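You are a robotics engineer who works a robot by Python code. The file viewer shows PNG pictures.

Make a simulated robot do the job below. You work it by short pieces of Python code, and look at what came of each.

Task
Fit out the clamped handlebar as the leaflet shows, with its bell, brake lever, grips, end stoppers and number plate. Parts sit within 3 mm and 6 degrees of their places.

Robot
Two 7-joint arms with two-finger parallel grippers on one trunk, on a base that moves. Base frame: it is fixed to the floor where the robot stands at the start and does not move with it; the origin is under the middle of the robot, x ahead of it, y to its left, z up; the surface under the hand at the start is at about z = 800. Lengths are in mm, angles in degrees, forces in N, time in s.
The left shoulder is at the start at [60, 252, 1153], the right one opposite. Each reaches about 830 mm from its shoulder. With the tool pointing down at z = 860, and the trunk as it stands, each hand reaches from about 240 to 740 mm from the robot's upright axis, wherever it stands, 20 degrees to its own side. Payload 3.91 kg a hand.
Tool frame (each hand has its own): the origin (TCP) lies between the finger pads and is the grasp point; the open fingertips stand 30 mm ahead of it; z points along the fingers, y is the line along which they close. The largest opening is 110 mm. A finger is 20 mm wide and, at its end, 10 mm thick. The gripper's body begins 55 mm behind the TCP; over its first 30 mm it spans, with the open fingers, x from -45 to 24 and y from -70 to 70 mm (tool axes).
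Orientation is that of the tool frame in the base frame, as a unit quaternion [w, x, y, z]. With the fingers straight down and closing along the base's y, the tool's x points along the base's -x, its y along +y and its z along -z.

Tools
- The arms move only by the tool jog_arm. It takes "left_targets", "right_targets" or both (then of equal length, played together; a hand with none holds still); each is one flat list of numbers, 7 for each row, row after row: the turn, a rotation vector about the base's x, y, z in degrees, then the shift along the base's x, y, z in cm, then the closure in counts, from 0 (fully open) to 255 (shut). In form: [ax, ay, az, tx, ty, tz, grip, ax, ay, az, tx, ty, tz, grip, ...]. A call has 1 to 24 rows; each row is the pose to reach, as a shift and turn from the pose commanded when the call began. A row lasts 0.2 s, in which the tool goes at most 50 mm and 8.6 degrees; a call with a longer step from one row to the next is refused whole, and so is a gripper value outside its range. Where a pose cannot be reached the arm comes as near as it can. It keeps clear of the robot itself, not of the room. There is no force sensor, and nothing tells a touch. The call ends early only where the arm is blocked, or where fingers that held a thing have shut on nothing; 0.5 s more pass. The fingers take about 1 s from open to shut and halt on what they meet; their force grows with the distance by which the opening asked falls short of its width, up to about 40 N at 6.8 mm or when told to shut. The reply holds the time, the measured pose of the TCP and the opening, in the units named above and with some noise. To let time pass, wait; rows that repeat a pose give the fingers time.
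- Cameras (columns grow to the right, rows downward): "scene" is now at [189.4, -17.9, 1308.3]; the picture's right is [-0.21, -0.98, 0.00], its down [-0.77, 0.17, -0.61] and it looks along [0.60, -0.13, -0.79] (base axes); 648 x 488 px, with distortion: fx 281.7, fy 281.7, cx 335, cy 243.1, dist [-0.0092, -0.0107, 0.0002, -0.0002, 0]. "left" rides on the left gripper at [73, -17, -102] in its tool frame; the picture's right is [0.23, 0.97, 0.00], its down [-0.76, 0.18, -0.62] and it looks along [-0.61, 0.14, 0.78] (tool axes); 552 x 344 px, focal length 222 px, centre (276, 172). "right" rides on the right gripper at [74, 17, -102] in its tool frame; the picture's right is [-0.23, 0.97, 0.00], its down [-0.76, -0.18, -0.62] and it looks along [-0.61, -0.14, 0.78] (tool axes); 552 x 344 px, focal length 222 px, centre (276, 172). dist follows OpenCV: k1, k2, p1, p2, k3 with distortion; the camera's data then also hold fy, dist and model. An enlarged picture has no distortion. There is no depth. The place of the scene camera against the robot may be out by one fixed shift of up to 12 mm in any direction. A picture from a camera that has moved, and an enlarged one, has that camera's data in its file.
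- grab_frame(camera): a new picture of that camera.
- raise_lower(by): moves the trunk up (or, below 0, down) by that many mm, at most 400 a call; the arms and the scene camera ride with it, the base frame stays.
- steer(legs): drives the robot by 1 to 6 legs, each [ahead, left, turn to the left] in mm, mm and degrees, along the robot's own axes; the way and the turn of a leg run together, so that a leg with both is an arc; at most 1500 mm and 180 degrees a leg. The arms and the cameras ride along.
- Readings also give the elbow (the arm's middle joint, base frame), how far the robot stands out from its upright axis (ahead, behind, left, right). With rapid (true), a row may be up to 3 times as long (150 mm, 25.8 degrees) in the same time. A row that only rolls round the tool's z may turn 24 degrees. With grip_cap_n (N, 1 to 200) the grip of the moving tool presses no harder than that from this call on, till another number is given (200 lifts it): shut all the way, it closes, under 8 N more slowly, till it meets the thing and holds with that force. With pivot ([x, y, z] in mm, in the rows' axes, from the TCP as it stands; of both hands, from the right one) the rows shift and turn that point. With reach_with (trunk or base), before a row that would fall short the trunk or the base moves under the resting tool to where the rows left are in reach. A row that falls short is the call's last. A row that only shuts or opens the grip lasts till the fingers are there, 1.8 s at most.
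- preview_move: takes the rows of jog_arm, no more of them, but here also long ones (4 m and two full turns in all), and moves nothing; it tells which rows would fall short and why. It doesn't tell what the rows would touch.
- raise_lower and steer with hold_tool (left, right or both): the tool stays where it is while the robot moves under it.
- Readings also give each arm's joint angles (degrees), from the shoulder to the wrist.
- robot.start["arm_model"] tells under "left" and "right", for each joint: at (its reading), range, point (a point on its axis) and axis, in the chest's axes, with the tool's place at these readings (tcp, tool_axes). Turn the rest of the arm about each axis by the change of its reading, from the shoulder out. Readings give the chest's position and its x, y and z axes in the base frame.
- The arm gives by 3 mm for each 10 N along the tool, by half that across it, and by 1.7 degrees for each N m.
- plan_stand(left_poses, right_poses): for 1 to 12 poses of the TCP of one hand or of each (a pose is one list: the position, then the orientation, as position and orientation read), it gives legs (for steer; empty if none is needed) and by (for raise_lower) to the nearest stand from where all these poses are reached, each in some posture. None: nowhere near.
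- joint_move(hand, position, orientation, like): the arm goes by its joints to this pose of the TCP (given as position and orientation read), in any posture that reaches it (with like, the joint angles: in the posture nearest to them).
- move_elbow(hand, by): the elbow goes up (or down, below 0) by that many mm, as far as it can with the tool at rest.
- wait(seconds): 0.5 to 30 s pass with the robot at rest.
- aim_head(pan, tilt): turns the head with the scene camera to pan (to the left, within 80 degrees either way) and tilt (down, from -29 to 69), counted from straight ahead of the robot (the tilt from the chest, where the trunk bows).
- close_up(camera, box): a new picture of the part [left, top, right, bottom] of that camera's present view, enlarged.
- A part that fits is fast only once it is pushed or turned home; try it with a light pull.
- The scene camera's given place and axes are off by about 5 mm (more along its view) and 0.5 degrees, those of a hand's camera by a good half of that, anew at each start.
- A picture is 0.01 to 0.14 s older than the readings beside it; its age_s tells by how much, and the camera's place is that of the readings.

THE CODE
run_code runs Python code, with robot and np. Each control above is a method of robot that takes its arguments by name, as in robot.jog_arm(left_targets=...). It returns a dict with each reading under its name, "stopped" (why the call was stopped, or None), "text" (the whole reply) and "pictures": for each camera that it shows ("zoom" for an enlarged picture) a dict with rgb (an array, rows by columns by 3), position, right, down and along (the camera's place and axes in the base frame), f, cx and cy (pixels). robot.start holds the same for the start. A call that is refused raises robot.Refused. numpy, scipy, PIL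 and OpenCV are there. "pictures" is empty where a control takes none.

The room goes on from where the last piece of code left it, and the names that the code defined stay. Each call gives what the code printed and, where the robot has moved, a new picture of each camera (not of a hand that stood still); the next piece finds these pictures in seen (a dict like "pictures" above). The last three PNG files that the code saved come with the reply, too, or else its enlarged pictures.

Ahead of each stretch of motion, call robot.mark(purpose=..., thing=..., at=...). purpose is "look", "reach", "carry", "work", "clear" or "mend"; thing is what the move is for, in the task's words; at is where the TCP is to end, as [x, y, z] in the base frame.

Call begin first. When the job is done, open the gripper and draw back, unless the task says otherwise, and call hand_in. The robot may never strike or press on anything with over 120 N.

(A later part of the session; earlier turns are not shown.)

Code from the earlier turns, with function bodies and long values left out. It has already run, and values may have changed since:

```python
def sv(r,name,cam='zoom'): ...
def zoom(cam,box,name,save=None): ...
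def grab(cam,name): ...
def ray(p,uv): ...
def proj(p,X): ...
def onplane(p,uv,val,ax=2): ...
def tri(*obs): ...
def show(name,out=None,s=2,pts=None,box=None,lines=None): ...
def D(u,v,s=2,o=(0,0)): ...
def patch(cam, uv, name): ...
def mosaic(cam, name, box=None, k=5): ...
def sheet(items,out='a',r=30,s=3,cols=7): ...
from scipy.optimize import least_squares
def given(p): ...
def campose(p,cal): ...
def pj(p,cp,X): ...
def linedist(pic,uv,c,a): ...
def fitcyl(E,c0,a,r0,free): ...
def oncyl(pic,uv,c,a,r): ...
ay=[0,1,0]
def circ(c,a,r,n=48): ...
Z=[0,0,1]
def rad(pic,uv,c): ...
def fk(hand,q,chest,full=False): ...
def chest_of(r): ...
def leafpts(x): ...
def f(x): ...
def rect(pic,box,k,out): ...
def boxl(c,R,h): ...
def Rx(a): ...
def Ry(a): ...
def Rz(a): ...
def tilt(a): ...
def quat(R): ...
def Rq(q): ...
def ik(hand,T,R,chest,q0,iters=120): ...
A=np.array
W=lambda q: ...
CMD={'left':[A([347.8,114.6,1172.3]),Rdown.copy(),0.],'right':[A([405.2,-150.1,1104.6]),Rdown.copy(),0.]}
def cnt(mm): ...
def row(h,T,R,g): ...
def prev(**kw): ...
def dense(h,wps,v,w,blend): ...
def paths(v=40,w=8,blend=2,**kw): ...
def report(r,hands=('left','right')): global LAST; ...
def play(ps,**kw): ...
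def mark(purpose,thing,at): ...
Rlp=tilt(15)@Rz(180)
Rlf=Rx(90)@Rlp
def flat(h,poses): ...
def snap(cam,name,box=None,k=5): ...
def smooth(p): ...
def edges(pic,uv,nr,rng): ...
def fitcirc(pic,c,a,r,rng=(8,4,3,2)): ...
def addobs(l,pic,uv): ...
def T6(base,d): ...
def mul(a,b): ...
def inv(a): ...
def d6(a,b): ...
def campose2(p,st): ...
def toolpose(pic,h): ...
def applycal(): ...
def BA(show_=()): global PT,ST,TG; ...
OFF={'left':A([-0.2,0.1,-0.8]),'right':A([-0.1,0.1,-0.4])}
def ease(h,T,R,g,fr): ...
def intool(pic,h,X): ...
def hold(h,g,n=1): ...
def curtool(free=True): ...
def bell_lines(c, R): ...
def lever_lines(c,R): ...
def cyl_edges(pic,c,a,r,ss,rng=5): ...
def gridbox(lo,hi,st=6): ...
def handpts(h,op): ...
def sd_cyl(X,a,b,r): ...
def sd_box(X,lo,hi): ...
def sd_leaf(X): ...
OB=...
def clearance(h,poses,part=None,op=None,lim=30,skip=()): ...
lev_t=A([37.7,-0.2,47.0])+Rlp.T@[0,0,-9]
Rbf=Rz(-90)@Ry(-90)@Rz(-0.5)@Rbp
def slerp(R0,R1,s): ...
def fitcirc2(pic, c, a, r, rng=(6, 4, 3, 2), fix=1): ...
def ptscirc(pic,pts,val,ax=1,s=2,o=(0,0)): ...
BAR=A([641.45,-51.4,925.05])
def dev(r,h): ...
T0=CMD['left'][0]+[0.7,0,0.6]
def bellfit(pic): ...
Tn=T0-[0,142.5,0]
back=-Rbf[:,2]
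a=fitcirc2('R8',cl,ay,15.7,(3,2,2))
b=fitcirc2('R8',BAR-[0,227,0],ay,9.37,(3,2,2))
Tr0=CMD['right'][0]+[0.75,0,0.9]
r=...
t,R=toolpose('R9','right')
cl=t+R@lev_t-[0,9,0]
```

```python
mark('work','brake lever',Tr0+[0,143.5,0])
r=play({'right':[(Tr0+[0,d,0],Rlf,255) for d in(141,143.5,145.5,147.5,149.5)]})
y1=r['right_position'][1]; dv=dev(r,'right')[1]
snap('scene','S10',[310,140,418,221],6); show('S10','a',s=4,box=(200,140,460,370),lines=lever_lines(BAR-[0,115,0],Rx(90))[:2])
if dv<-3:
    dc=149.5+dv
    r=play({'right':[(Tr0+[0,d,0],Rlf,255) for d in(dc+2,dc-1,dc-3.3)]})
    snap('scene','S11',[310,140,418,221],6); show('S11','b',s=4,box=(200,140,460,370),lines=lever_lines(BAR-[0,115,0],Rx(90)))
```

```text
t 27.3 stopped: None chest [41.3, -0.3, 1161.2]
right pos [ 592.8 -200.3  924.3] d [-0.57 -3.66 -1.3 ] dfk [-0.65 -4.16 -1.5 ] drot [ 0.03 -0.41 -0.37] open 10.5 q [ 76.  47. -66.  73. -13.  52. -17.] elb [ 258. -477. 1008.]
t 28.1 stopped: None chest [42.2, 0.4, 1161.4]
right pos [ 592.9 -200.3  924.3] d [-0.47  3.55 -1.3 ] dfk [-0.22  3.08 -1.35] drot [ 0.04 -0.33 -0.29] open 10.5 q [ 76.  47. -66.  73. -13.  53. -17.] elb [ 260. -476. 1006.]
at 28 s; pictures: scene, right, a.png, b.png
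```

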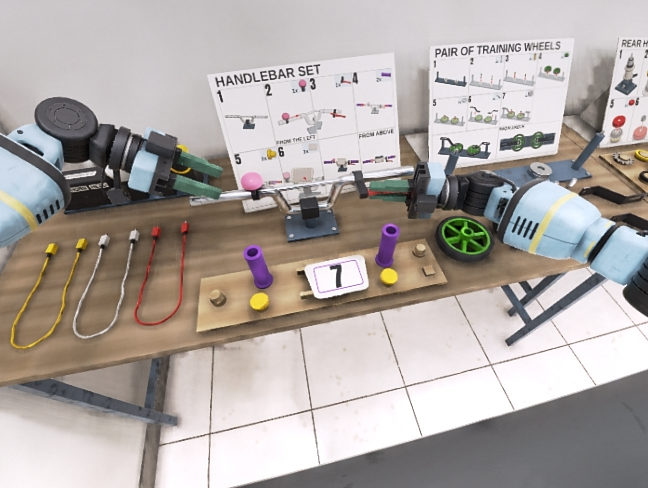

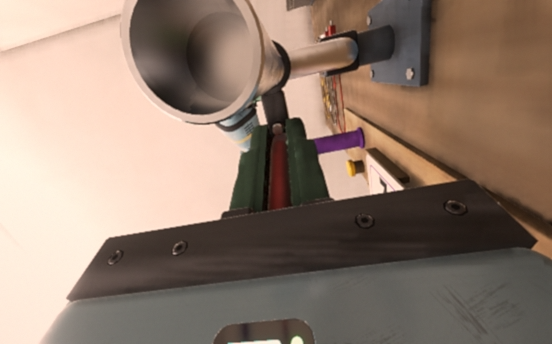

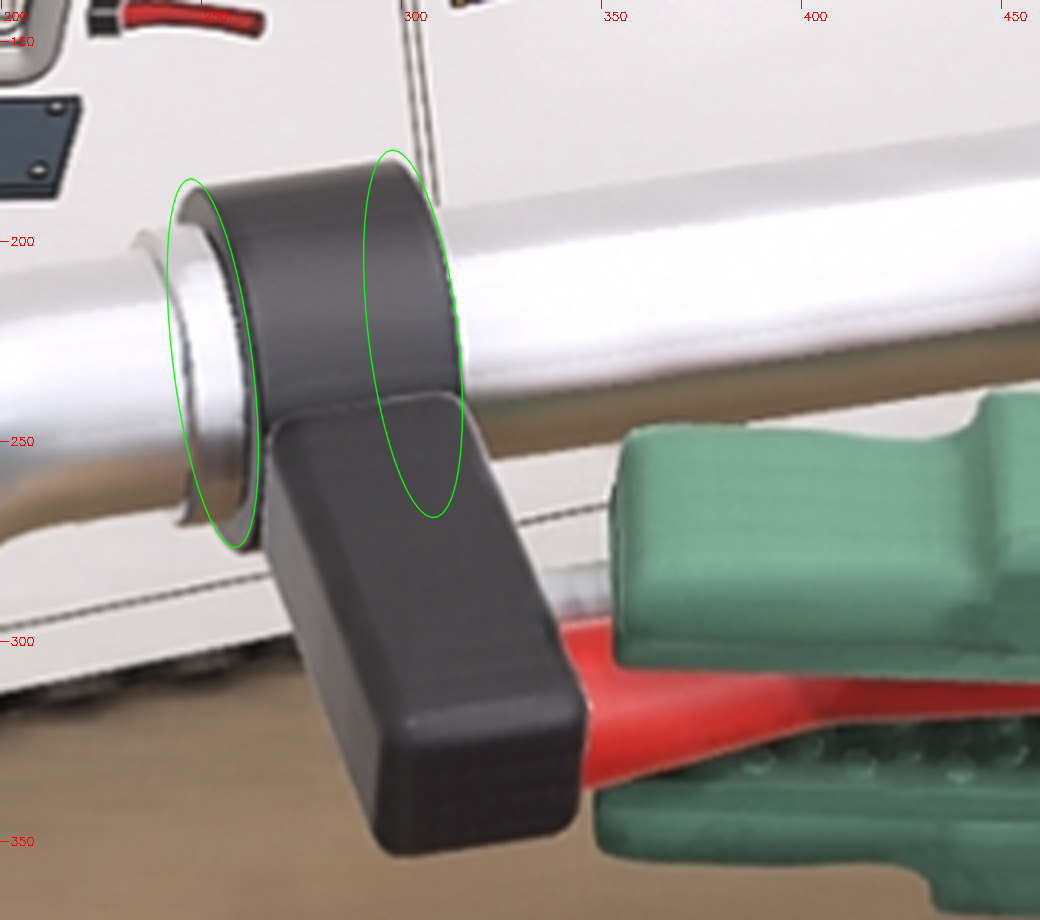

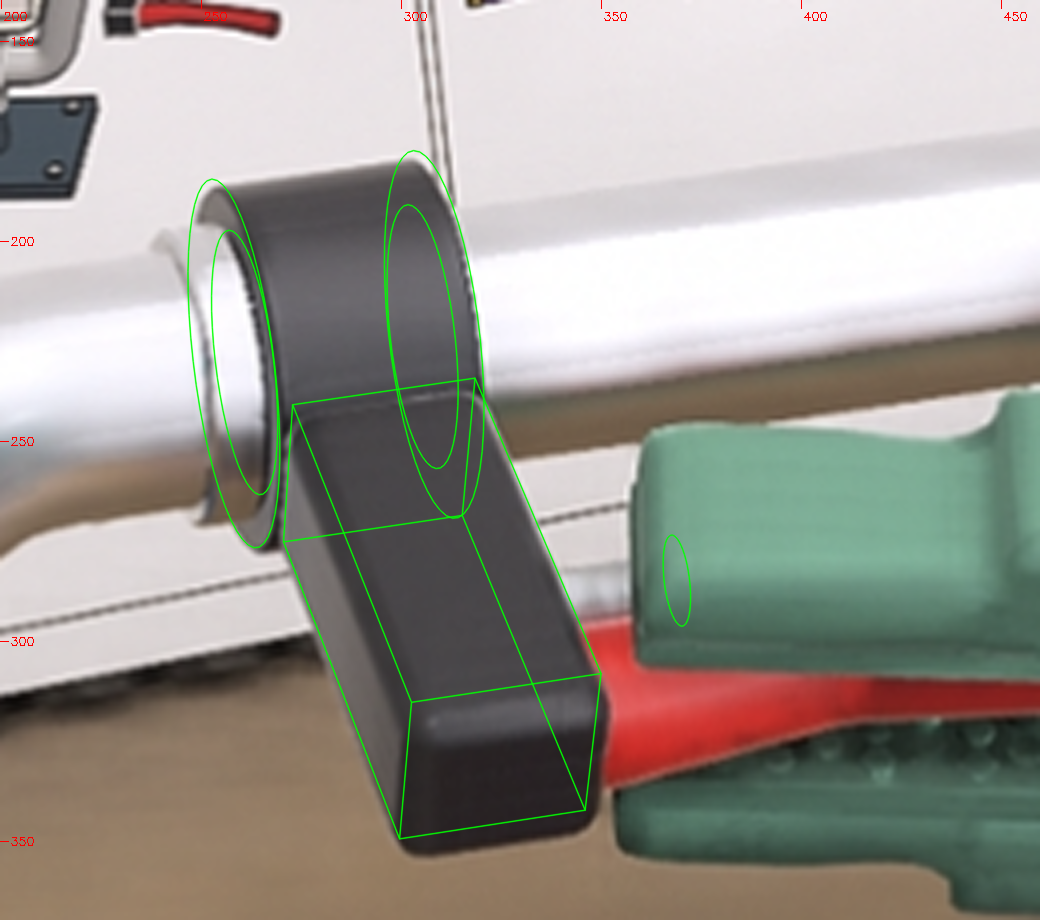

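```python
OB['bell']=lambda X:np.minimum(sd_cyl(X,BAR+[0,103,15],BAR+[0,103,45],21.5),sd_cyl(X,BAR+[0,103,23],BAR+[-32,103,23],4))
OB['lever']=lambda X:np.minimum(np.minimum(sd_box(X,BAR+[-53,-115,-8],BAR+[16,-97,8]),sd_cyl(X,BAR+[-46,-115,0],BAR+[-46,-142,0],7)),sd_cyl(X,BAR+[-45,-140,0],BAR+[-59,-198,0],7))
Trn=Tr0+[0,dc,0]
RgL=tilt(25); RgR=tilt(25)@Rz(180)
TgL=PT['gripL_top']-[0,0,28]; TgR=PT['gripR_top']-[0,0,28]
RgLf=Ry(15)@Rx(-90)@RgL; RgRf=Ry(45)@Rx(90)@RgR
print(RgLf[:,2],RgRf[:,2])
sv_=CMD['right']; CMD['right']=[Trn,Rlf,cnt(40)]
g=cnt(58)
wl=[(A([560,120,1000]),slerp(Rbf,RgL,.55),g),(TgL+[-22,0,80],RgL,g),(TgL-OFF['left'],RgL,g)]
wr=[(Trn-80*Rlf[:,2]+[-12,0,0],Rlf,cnt(44)),(A([505,-250,975]),slerp(Rlf,RgR,.5),g),(TgR+[-22,0,80],RgR,g),(TgR-OFF['right'],RgR,g)]
ps=paths(v=36,w=8,left=wl,right=wr); print(len(ps['left']))
clearance('left',ps['left']); clearance('right',ps['right'])
CMD['right']=sv_
print(prev(**ps))
ext=lambda ps_,Tg,Rg,Rf,sg:ps_[2::3]+[ps_[-1],(Tg+[0,0,40],Rg,g)]+[((1-s)*(Tg+[0,0,40])+s*(BAR+[0,sg*310,0]),slerp(Rg,Rf,s),g) for s in(.25,.5,.75,1)]+[(BAR+[0,sg*200,0],Rf,g)]
print(prev(left=ext(ps['left'],TgL,RgL,RgLf,1),right=ext(ps['right'],TgR,RgR,RgRf,-1)))
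```

```text
[ 0.41 -0.91 -0.11] [ 0.3   0.91 -0.3 ]
18
left [((11.8, 15), ('fing', 'gripL')), ((20.8, 3), ('fing', 'bar')), ((23.1, 17), ('body', 'gripL'))]
right [((7.9, 0), ('body', 'lever')), ((11.3, 15), ('fing', 'gripR')), ((12.5, 0), ('fing', 'lever')), ((19.2, 2), ('body', 'wheel1')), ((20.8, 17), ('fing', 'plate')), ((22.9, 17), ('body', 'gripR')), ((26.3, 0), ('fing', 'bar')), ((27.4, 0), ('cam', 'bar')), ((29.3, 0), ('body', 'bar')), ((29.7, 1), ('wrist', 'wheel1'))]
every row is in reach
every row is in reach
at 28 s; pictures: scene
```

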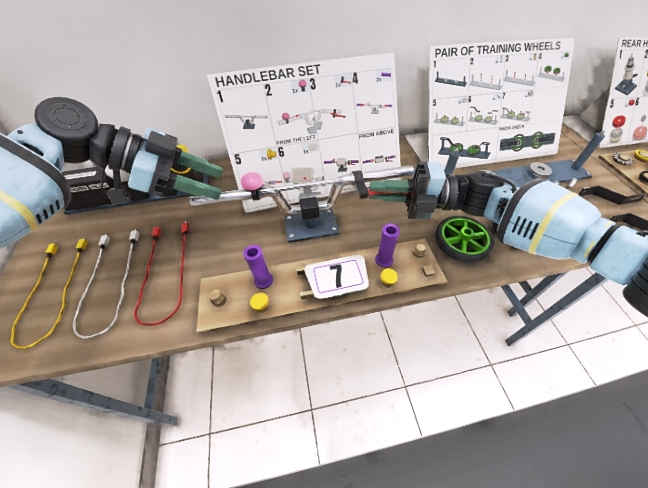

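```python
mark('clear','brake lever',Trn)
r=play({'right':[(Trn,Rlf,255),(Trn,Rlf,cnt(40))]})
ps=paths(v=32,w=7.5,blend=2.5,left=wl,right=wr); print(len(ps['left']))
clearance('left',ps['left'],lim=18); clearance('right',ps['right'],lim=18)
mark('reach','grips',TgL)
r=play(ps)
snap('left','L12',[150,20,400,200],3); snap('right','R12',[150,20,400,210],3)
for pic,h,l in(('L12','left','gripL_top'),('R12','right','gripR_top')):
    c=PT[l]; print(intool(pic,h,c))
    show(pic,s=1.6,lines=[circ(c,Z,16.2),circ(c,Z,9.7),circ(c-[0,0,93.5],Z,19.3),circ(c-[0,0,96.5],Z,19.3),circ(c-[0,0,93.5],Z,16)])
```

```text
t 28.8 stopped: None chest [42.2, -0.1, 1161.5]
right pos [ 593.3 -201.2  924.3] d [-0.07 -0.65 -1.3 ] dfk [ 0.91  0.15 -0.93] drot [-0.03 -0.24  0.13] open 40.4 q [ 76.  46. -66.  72. -13.  53. -17.] elb [ 262. -472. 1007.]
20
left [((11.5, 16), ('fing', 'gripL'))]
right [((7.0, 0), ('body', 'lever')), ((11.6, 17), ('fing', 'gripR')), ((12.4, 0), ('fing', 'lever'))]
t 33.3 stopped: None chest [42.2, -0.1, 1161.1]
left pos [507.4  67.4 879.6] d [-1.08  0.4   0.68] dfk [-0.06 -0.51  0.74] drot [ 0.02  0.04 -0.11] open 58.4 q [106.  25. -97. 108.  53. -81.  88.] elb [ 366.  367. 1102.]
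right pos [ 504.6 -186.2  877.1] d [-0.01  1.13 -1.35] dfk [ 0.94  0.98 -1.36] drot [ 0.25 -0.18 -0.06] open 58.1 q [ 112.   44. -105.  117. -126.   70.   82.] elb [ 316. -465. 1129.]
[-11.74   0.05 -24.92]
[ 11.84   0.24 -25.69]
at 33 s; pictures: scene, right, left, L12.png, R12.png
```

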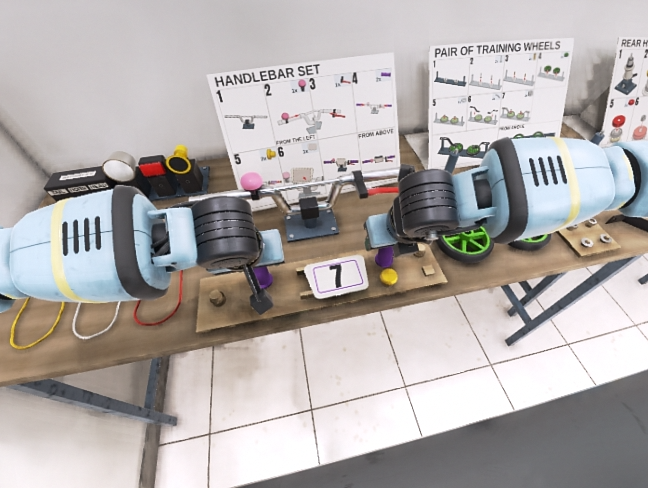

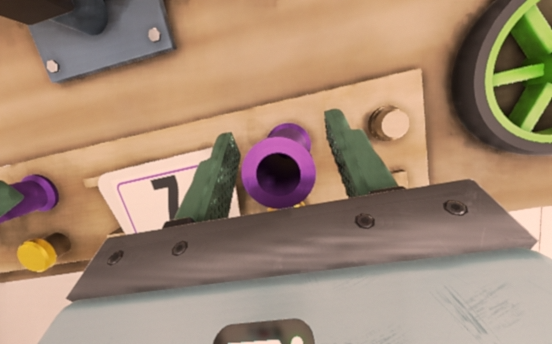

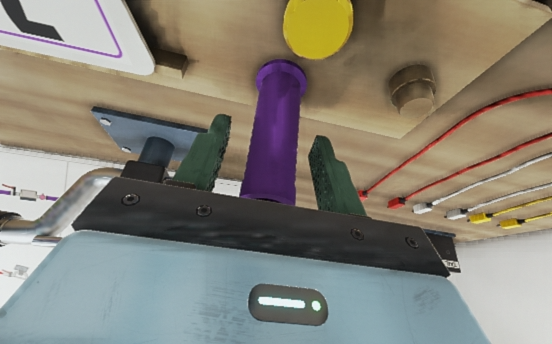

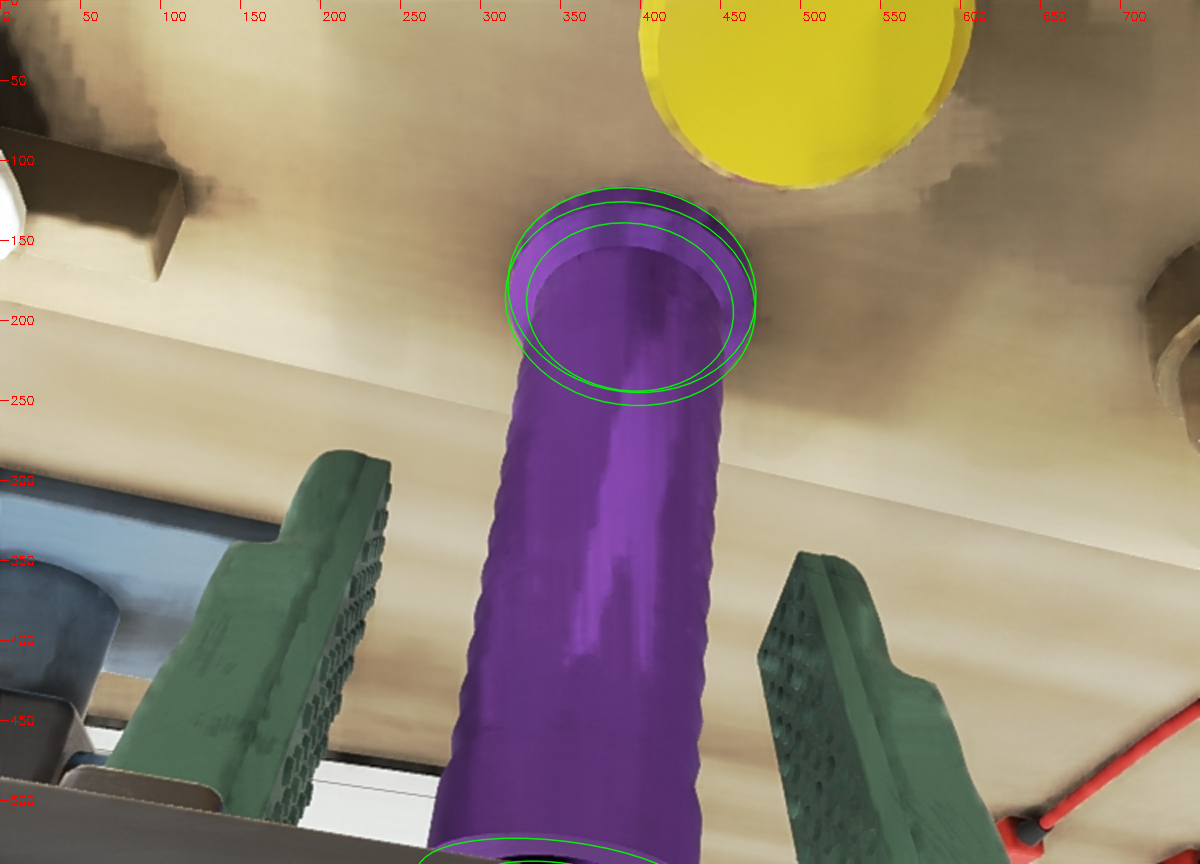

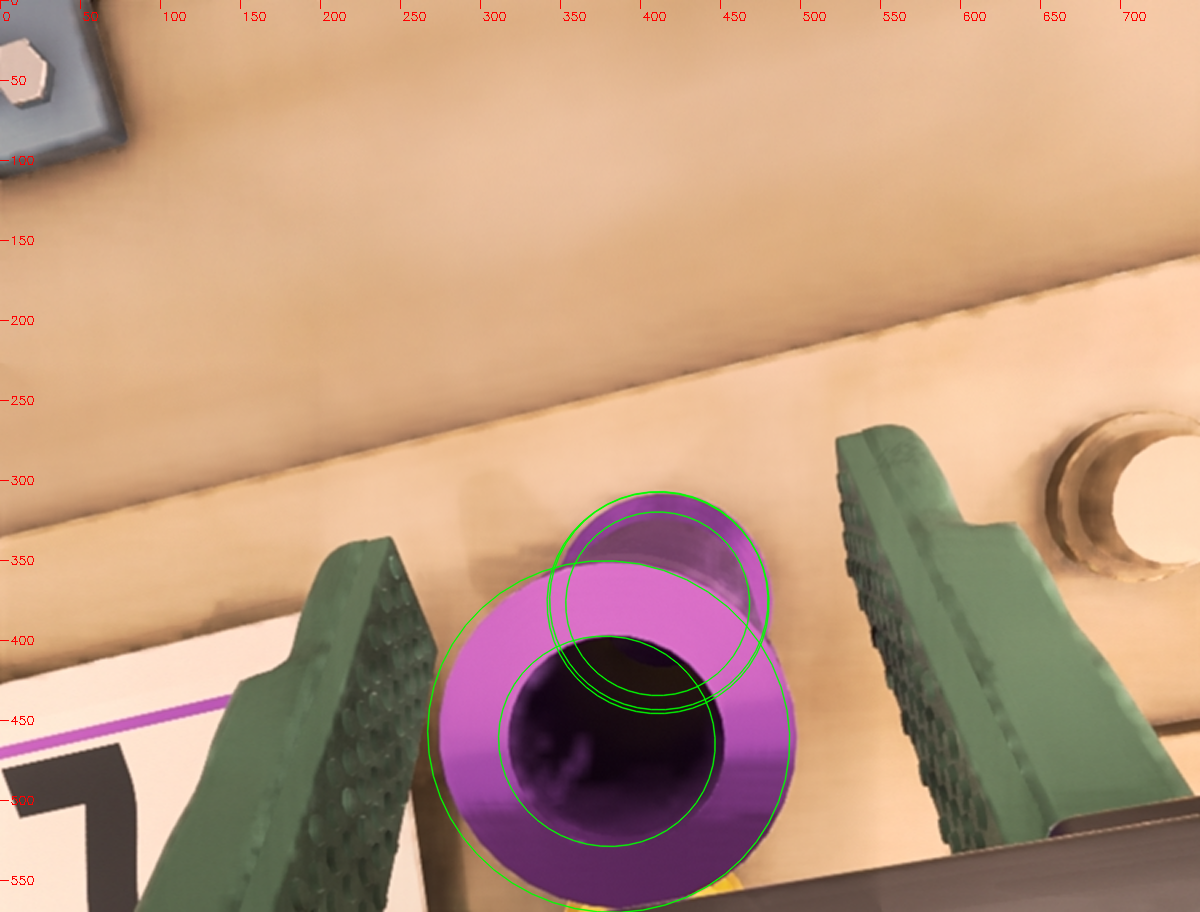

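```python
r=play({h:hold(h,255) for h in CMD})
snap('left','L13',[205,45,343,215],4); snap('right','R13',[210,110,348,215],4)
def fit_multi(pics_models,x0,mk,rng=(6,4,3,2),prior=None):
    # pics_models: list of (pic, f(x)->Nx3 polyline)
    x=A(x0,float)
    for R_ in rng:
        data=[]
        for pic,f in pics_models:
            uv=proj(pic,f(mk(x))); tg=np.gradient(uv,axis=0); nr=np.c_[tg[:,1],-tg[:,0]]; nr/=np.linalg.norm(nr,axis=1)[:,None]
            e,g=edges(pic,uv,nr,R_); data.append((e,nr,np.clip(g/max(10,np.percentile(g,60)),0,1)))
        fun=lambda x:np.concatenate([w*((proj(pic,f(mk(x)))-e)*nr).sum(1) for (pic,f),(e,nr,w) in zip(pics_models,data)]+([(x-x0)/prior] if prior is not None else []))
        s=least_squares(fun,x,loss='cauchy',f_scale=max(0.7,R_/4)); x=s.x
    return x,float(np.median(np.abs(s.fun)))
cR=fitcirc('R13',PT['gripR_top']+[0,-0.3,0],Z,9.7,(8,5,3,2)); print(cR,intool('R13','right',cR[0]))
cR2=fitcirc('R13',cR[0],Z,16.2,(5,3,2)); print(cR2,intool('R13','right',cR2[0]))
for pic,h,c in(('L13','left',PT['gripL_top']),('R13','right',cR[0])):
    show(pic,s=2,lines=[circ(c,Z,16.2),circ(c,Z,9.7),circ(c-[0,0,93.5],Z,19.3),circ(c-[0,0,96.5],Z,19.3)])
```

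```text
t 34.0 stopped: None chest [42.2, -0.1, 1161.1]
left pos [507.4  67.5 879.4] d [-1.08  0.5   0.48] dfk [-0.23 -0.83  0.1 ] drot [ 0.02  0.04 -0.11] open 29.9 q [106.  25. -97. 108.  53. -81.  88.] elb [ 369.  366. 1101.]
right pos [ 504.5 -186.3  877.2] d [-0.11  1.03 -1.25] dfk [ 1.05  0.17 -1.37] drot [ 0.14 -0.18 -0.09] open 29.9 q [ 112.   44. -105.  117. -126.   70.   82.] elb [ 316. -465. 1129.]
(array([ 504.41, -187.13,  905.83]), (np.float64(262.780125187788), np.float64(260.11350195485556)), 0.043328899984686) [ 11.65   0.02 -25.52]
(array([ 504.14, -186.92,  904.5 ]), (np.float64(262.645036249082), np.float64(259.6049011349957)), 0.19414416246937088) [ 10.85  -0.18 -24.43]
at 34 s; pictures: scene, right, left, L13.png, R13.png
```

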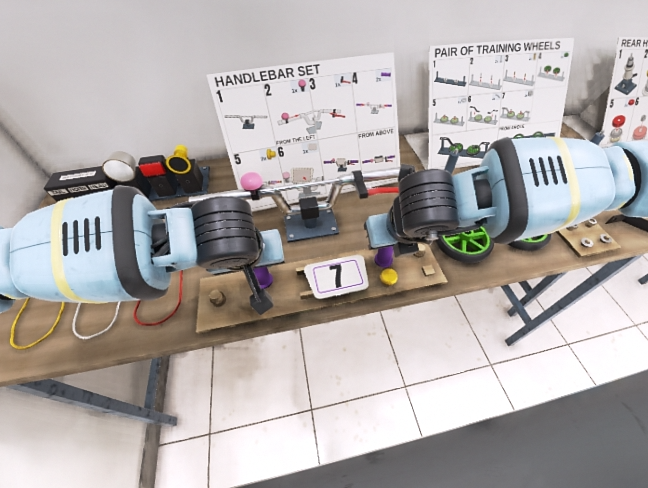

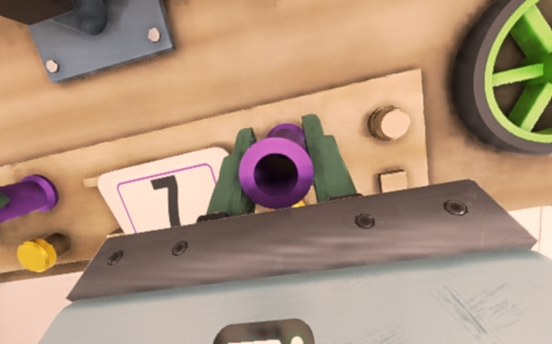

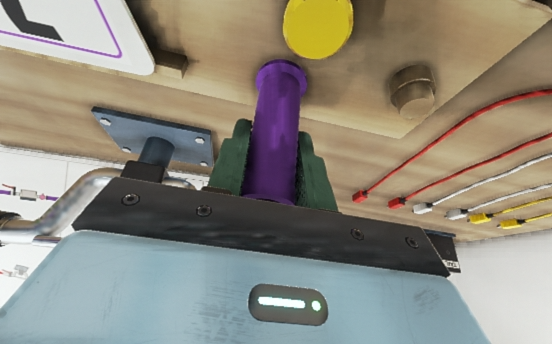

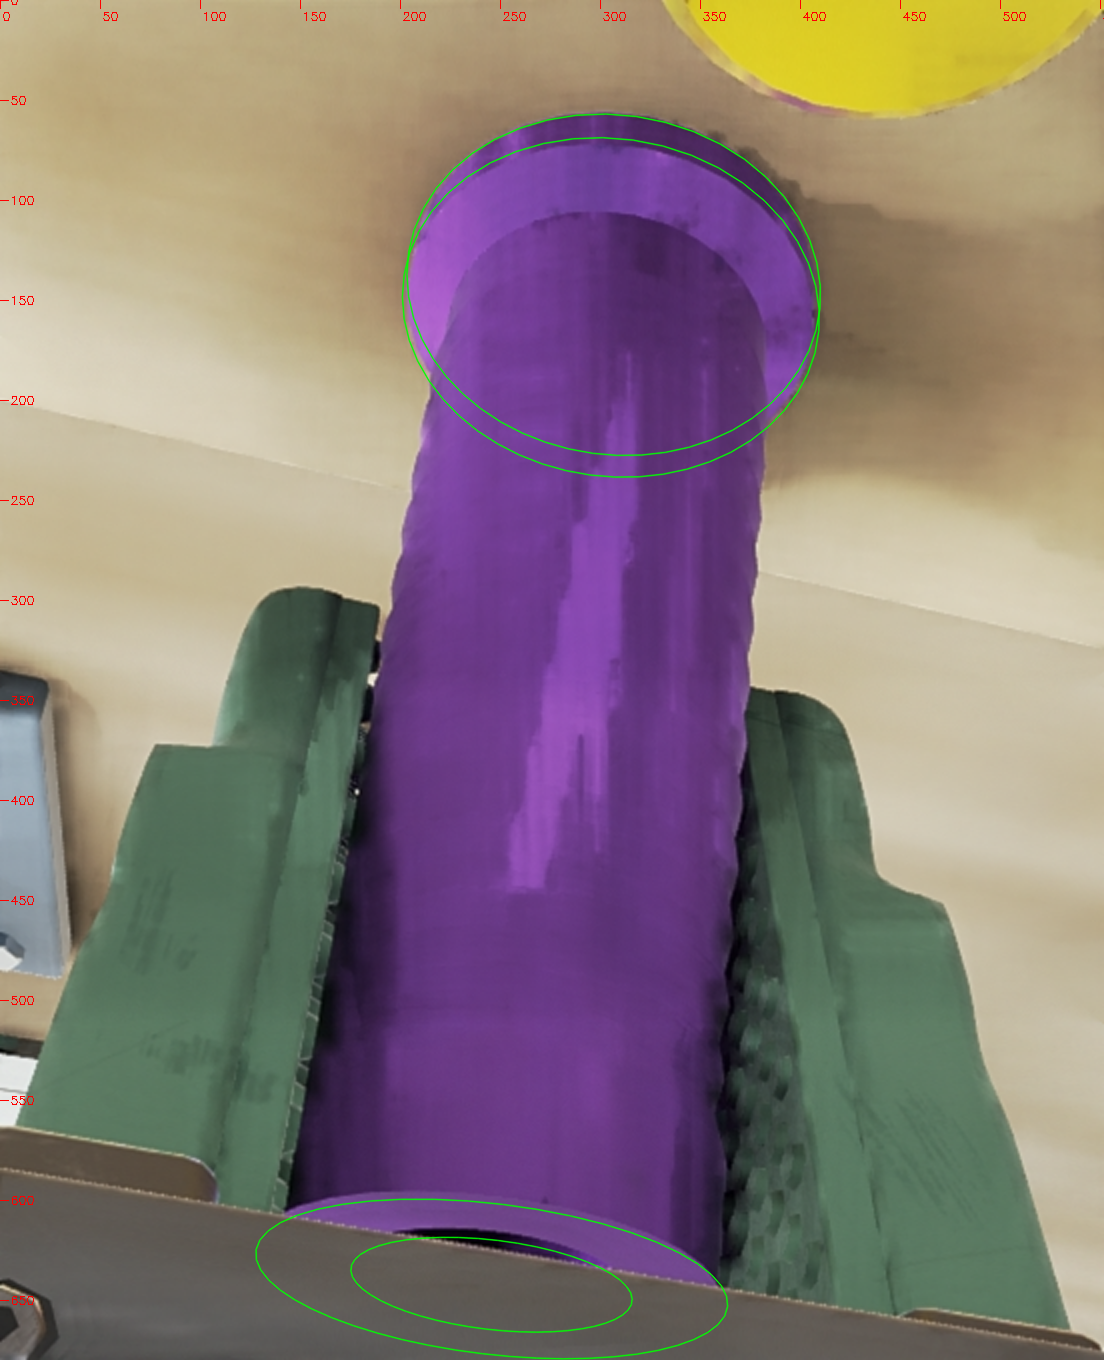

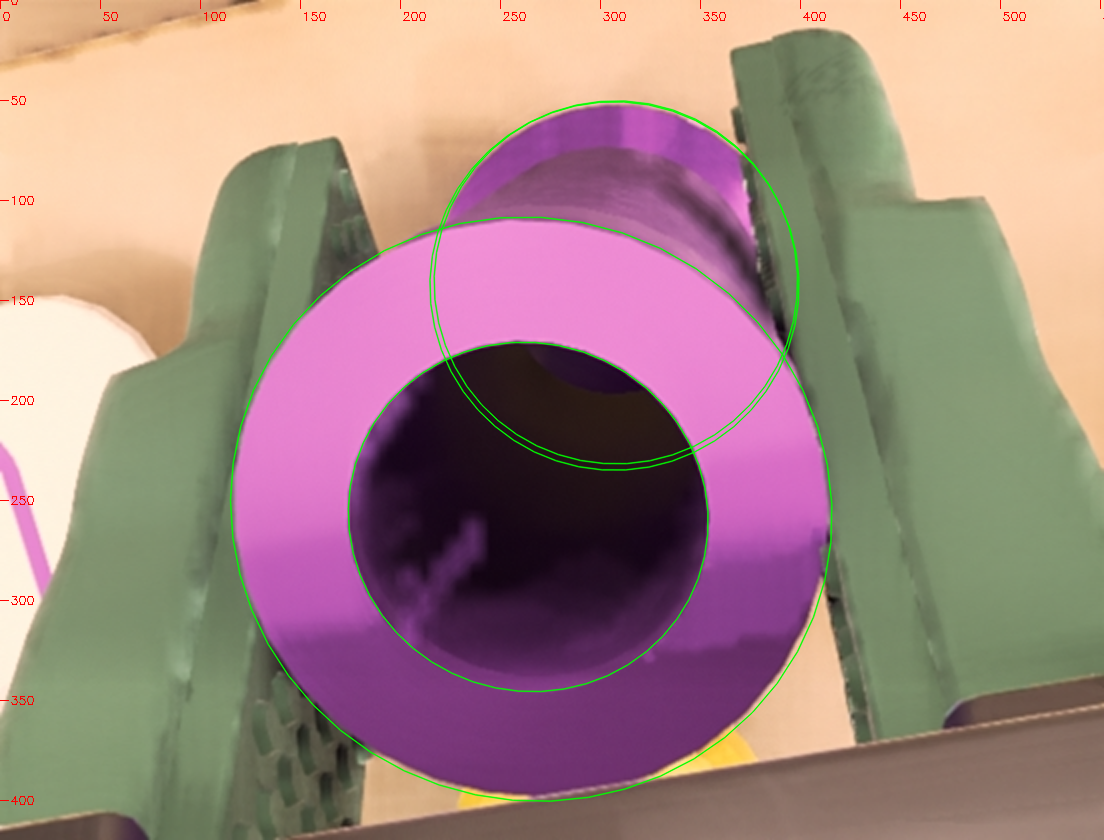

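```python
OFF={'left':A([-0.5,0,-0.7]),'right':A([-0.4,0.1,-0.75])}
gt={'left':A([-11.55,0.05,-24.6]),'right':A([11.6,0,-25.4])}; Rg={'left':RgL,'right':RgR}; Rgf={'left':RgLf,'right':RgRf}; SG={'left':1,'right':-1}
gpts={h:np.vstack([circ([0,0,-z],Z,16.2,16) for z in range(0,95,10)]+[circ([0,0,-97],Z,19.5,16)])@Rg[h]+gt[h] for h in gt}
OB.pop('gripL');OB.pop('gripR')
Tg0={h:BAR+[0,SG[h]*336,0]-Rgf[h]@gt[h]-OFF[h] for h in gt}
wp={h:[(CMD[h][0]+[0,0,42],Rg[h],255),(A([535,BAR[1]+SG[h]*255,950]),slerp(Rg[h],Rgf[h],.5),255),(Tg0[h]+[-22,SG[h]*16,8],slerp(Rg[h],Rgf[h],.92),255),(Tg0[h],Rgf[h],255)] for h in gt}
ps=paths(v=26,w=7,**wp); print(len(ps['left']),prev(**ps))
for h in gt: clearance(h,ps[h],gpts[h],30)
```

```text
18 every row is in reach
left [((-0.0, 0), ('part', 'board')), ((10.0, 0), ('part', 'table')), ((14.2, 17), ('part', 'bar')), ((21.6, 0), ('part', 'stopL'))]
right [((0.5, 0), ('part', 'board')), ((10.5, 0), ('part', 'table')), ((14.3, 17), ('part', 'bar')), ((18.0, 11), ('part', 'lever')), ((18.5, 0), ('part', 'stopR')), ((22.0, 17), ('body', 'post')), ((23.8, 8), ('fing', 'lever')), ((27.8, 0), ('part', 'plate'))]
at 34 s; pictures: scene
```

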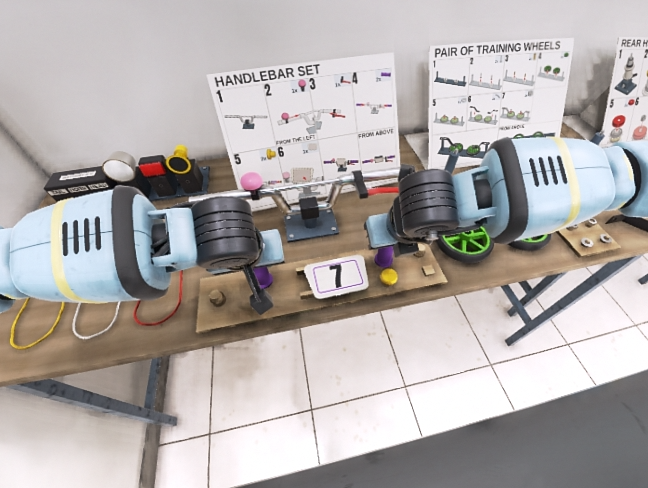

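```python
wp={h:[(CMD[h][0]+[0,0,55],Rg[h],255),(A([535,BAR[1]+SG[h]*262,955]),slerp(Rg[h],Rgf[h],.5),255),(Tg0[h]+[-22,SG[h]*16,8],slerp(Rg[h],Rgf[h],.92),255),(Tg0[h],Rgf[h],255)] for h in gt}
ps=paths(v=26,w=7,**wp); print(len(ps['left']),prev(**ps))
mark('carry','grips',Tg0['left'])
r=play(ps)
snap('left','L14',[215,10,353,215],4); snap('right','R14',[200,60,338,215],4); snap('scene','S14L',[110,160,218,241],6); snap('scene','S14R',[385,125,493,206],6)
def grip_lines(c,a): # c outer end, a toward the flange
    a=A(a,float); return [circ(c,a,16.1),circ(c,a,9.7),circ(c+93.5*a,a,19.2),circ(c+96.5*a,a,19.2),circ(c+96.5*a,a,12.3)]
def gpose(pic,h): t,R=toolpose(pic,h); return t+R@gt[h],R@Rg[h].T@[0,0,-1]
def bar_lines(sg): return [circ(BAR+[0,sg*226.5,0],ay,11),circ(BAR+[0,sg*207,0],ay,11)]
print(gpose('L14','left'),gpose('R14','right'))
show('L14','a',s=1.5,lines=grip_lines(*gpose('L14','left'))[:4]+bar_lines(1))
show('S14L','b',s=2,lines=grip_lines(*gpose('L14','left'))+bar_lines(1)); show('S14R','c',s=2,lines=grip_lines(*gpose('R14','right'))+bar_lines(-1))
```

```text
19 every row is in reach
t 38.4 stopped: None chest [42.1, -0.1, 1161.2]
left pos [642.5 256.3 925.4] d [ 0.61 -1.12 -0.42] dfk [ 1.11 -0.76 -1.04] drot [ 0.22  0.11 -0.07] open 29.9 q [ 71.  42. -45.  64. 142. -55.  13.] elb [261. 459. 983.]
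right pos [ 641.7 -360.1  923.3] d [-0.31 -0.52 -2.34] dfk [ 0.13 -0.29 -1.08] drot [-0.15 -0.11 -0.12] open 29.9 q [ 92.  47. -76.  42. -22.  74.  32.] elb [ 294. -474. 1061.]
(array([641.86, 284.32, 925.08]), array([-0., -1., -0.])) (array([ 641.52, -387.55,  924.8 ]), array([ 0.,  1., -0.]))
at 38 s; pictures: scene, right, left, a.png, b.png, c.png
```

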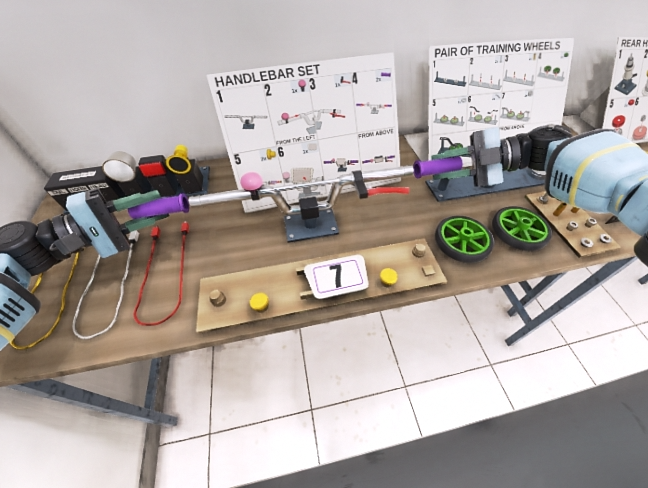

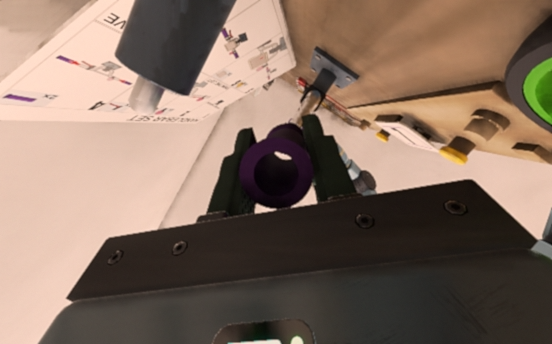

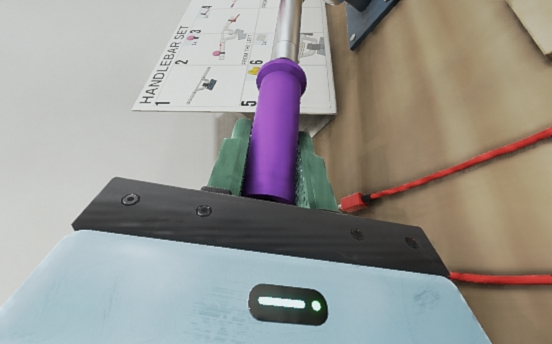

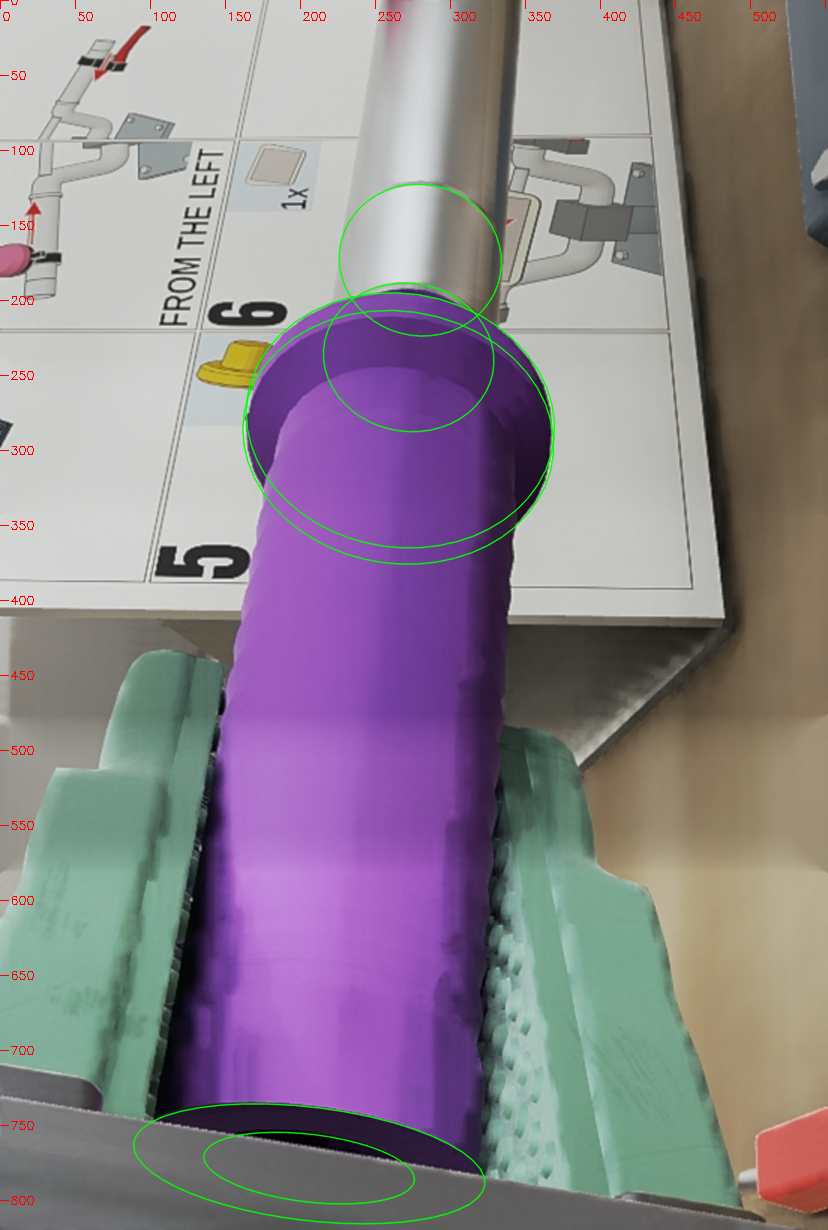

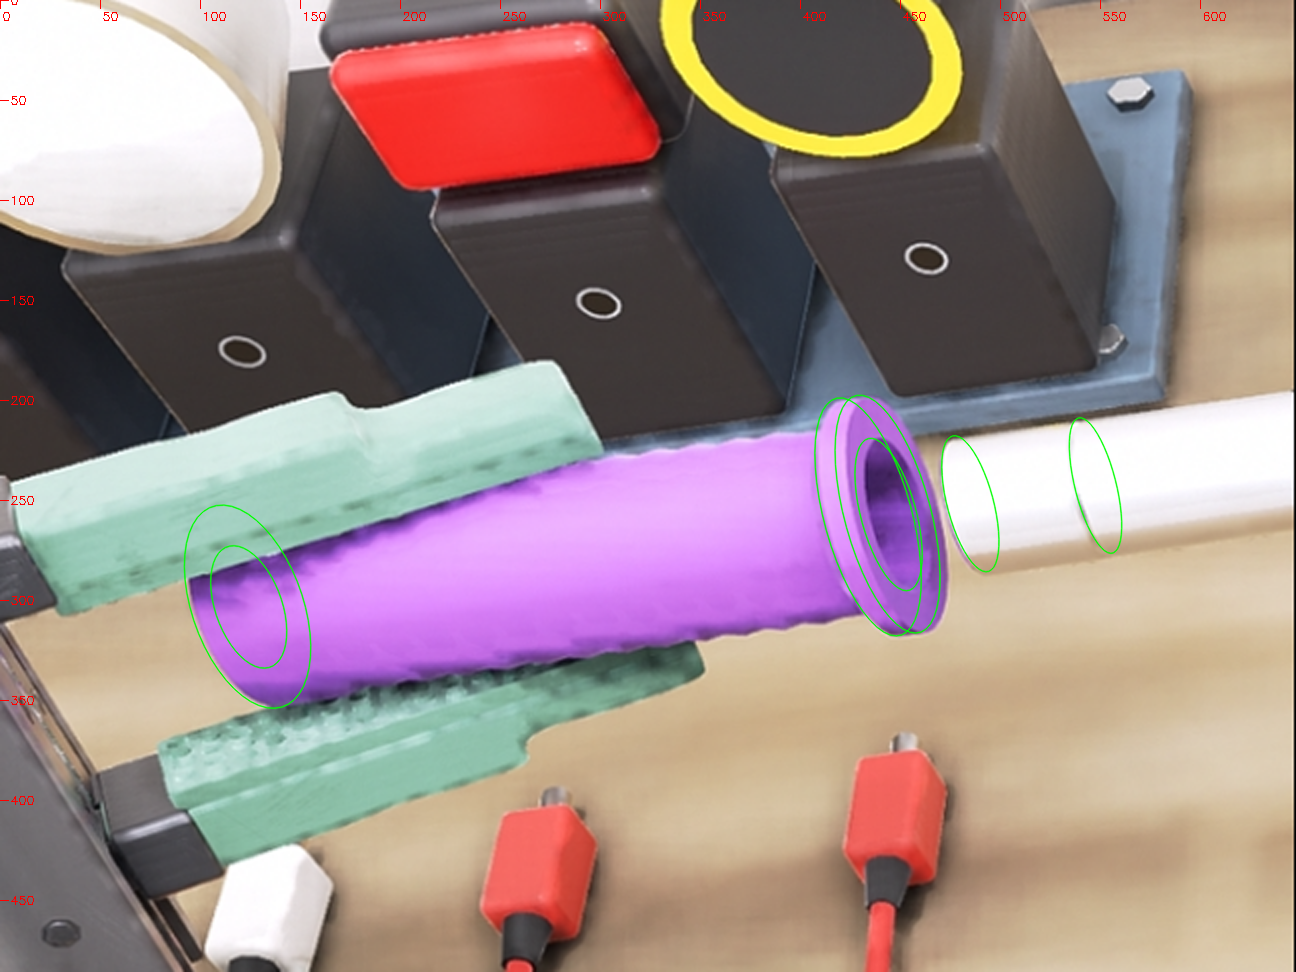

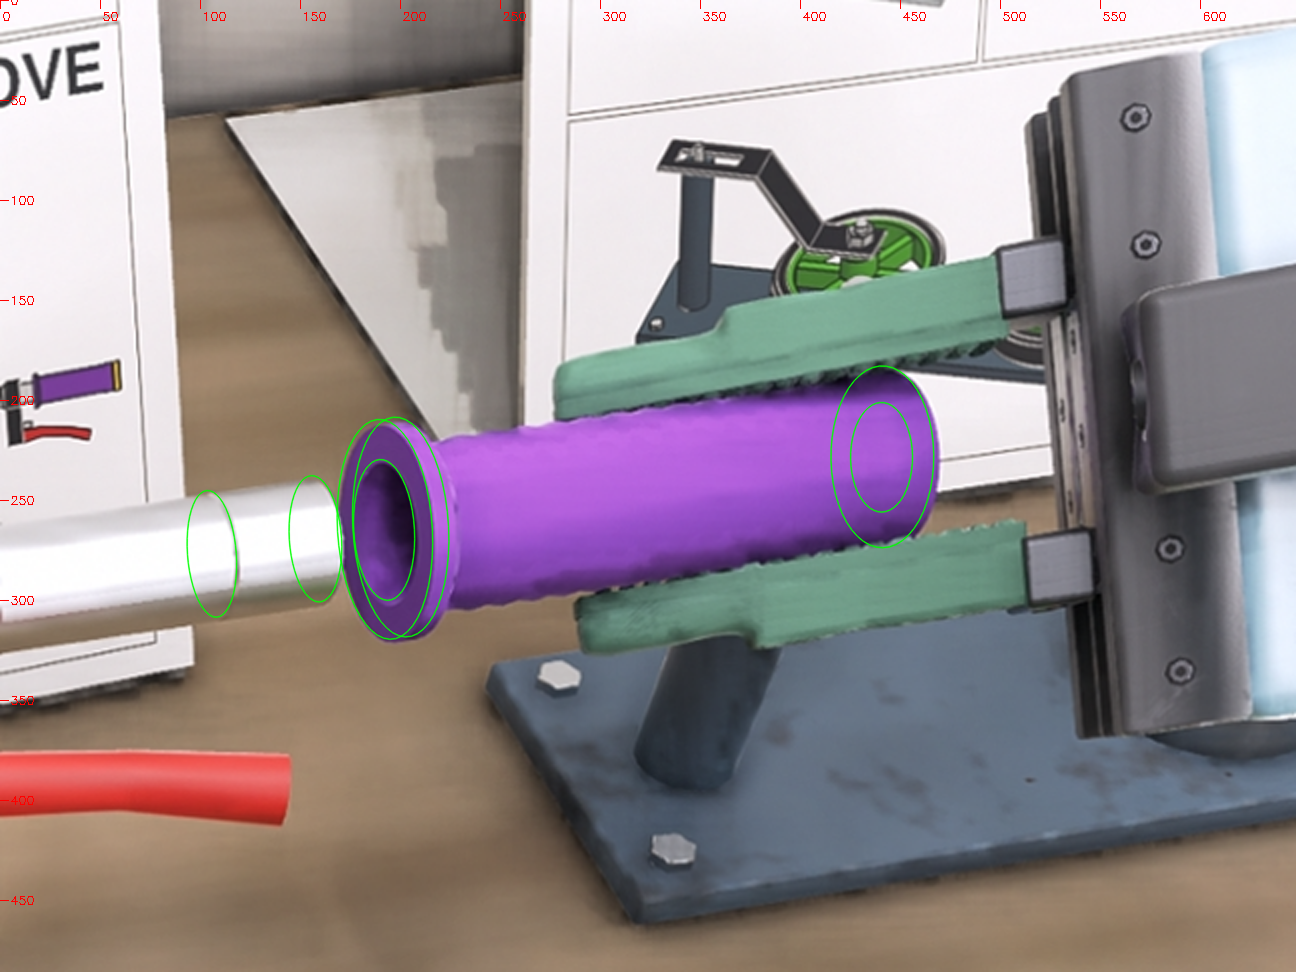

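```python
snap('right','R14b',[265,35,500,185],5)
pts=[PT[k] for k in('bNL','bNR','bFL','bFR','7a','7c')]
lines=grip_lines(*gpose('R14b','right'))[:3]+[circ(PT['stopR_top'],Z,14.5),circ(PT['stopL_top'],Z,14.5)]+lever_lines(BAR-[0,115,0],Rx(90))[4:]+[circ(BAR+[-59.2,-196.4,0],ay,5.7)]
show('R14b','a',s=1.25,lines=lines,pts=pts)
```

```text
at 38 s; pictures: a.png
```

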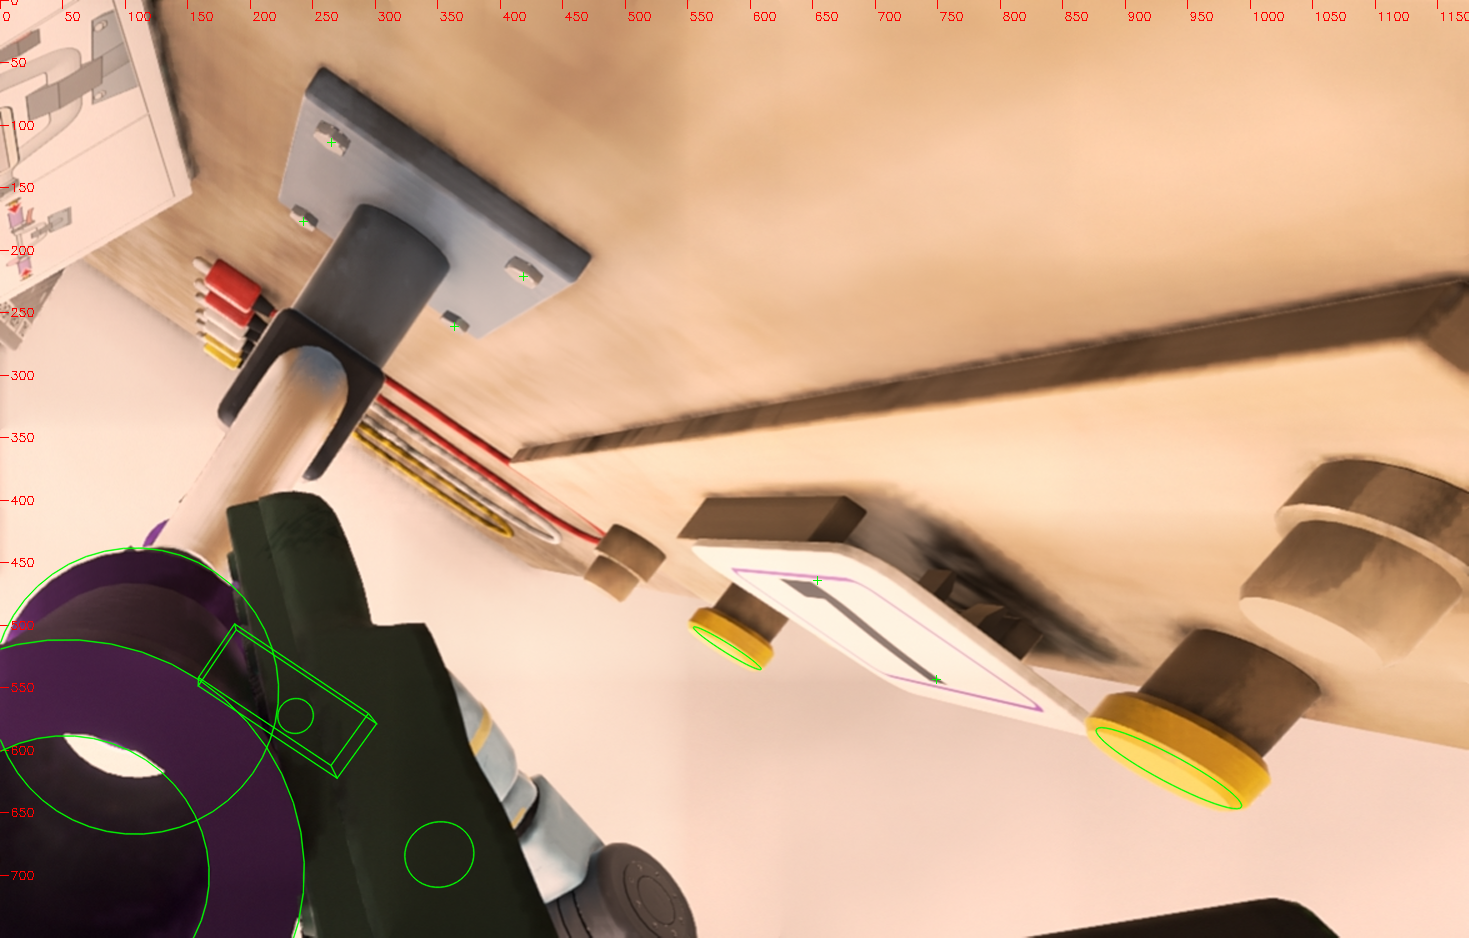

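```python
snap('right','Rclip',[365,110,457,167],6)
show('Rclip','a',s=4,box=(40,10,400,250))
```

```text
at 38 s; pictures: a.png
```

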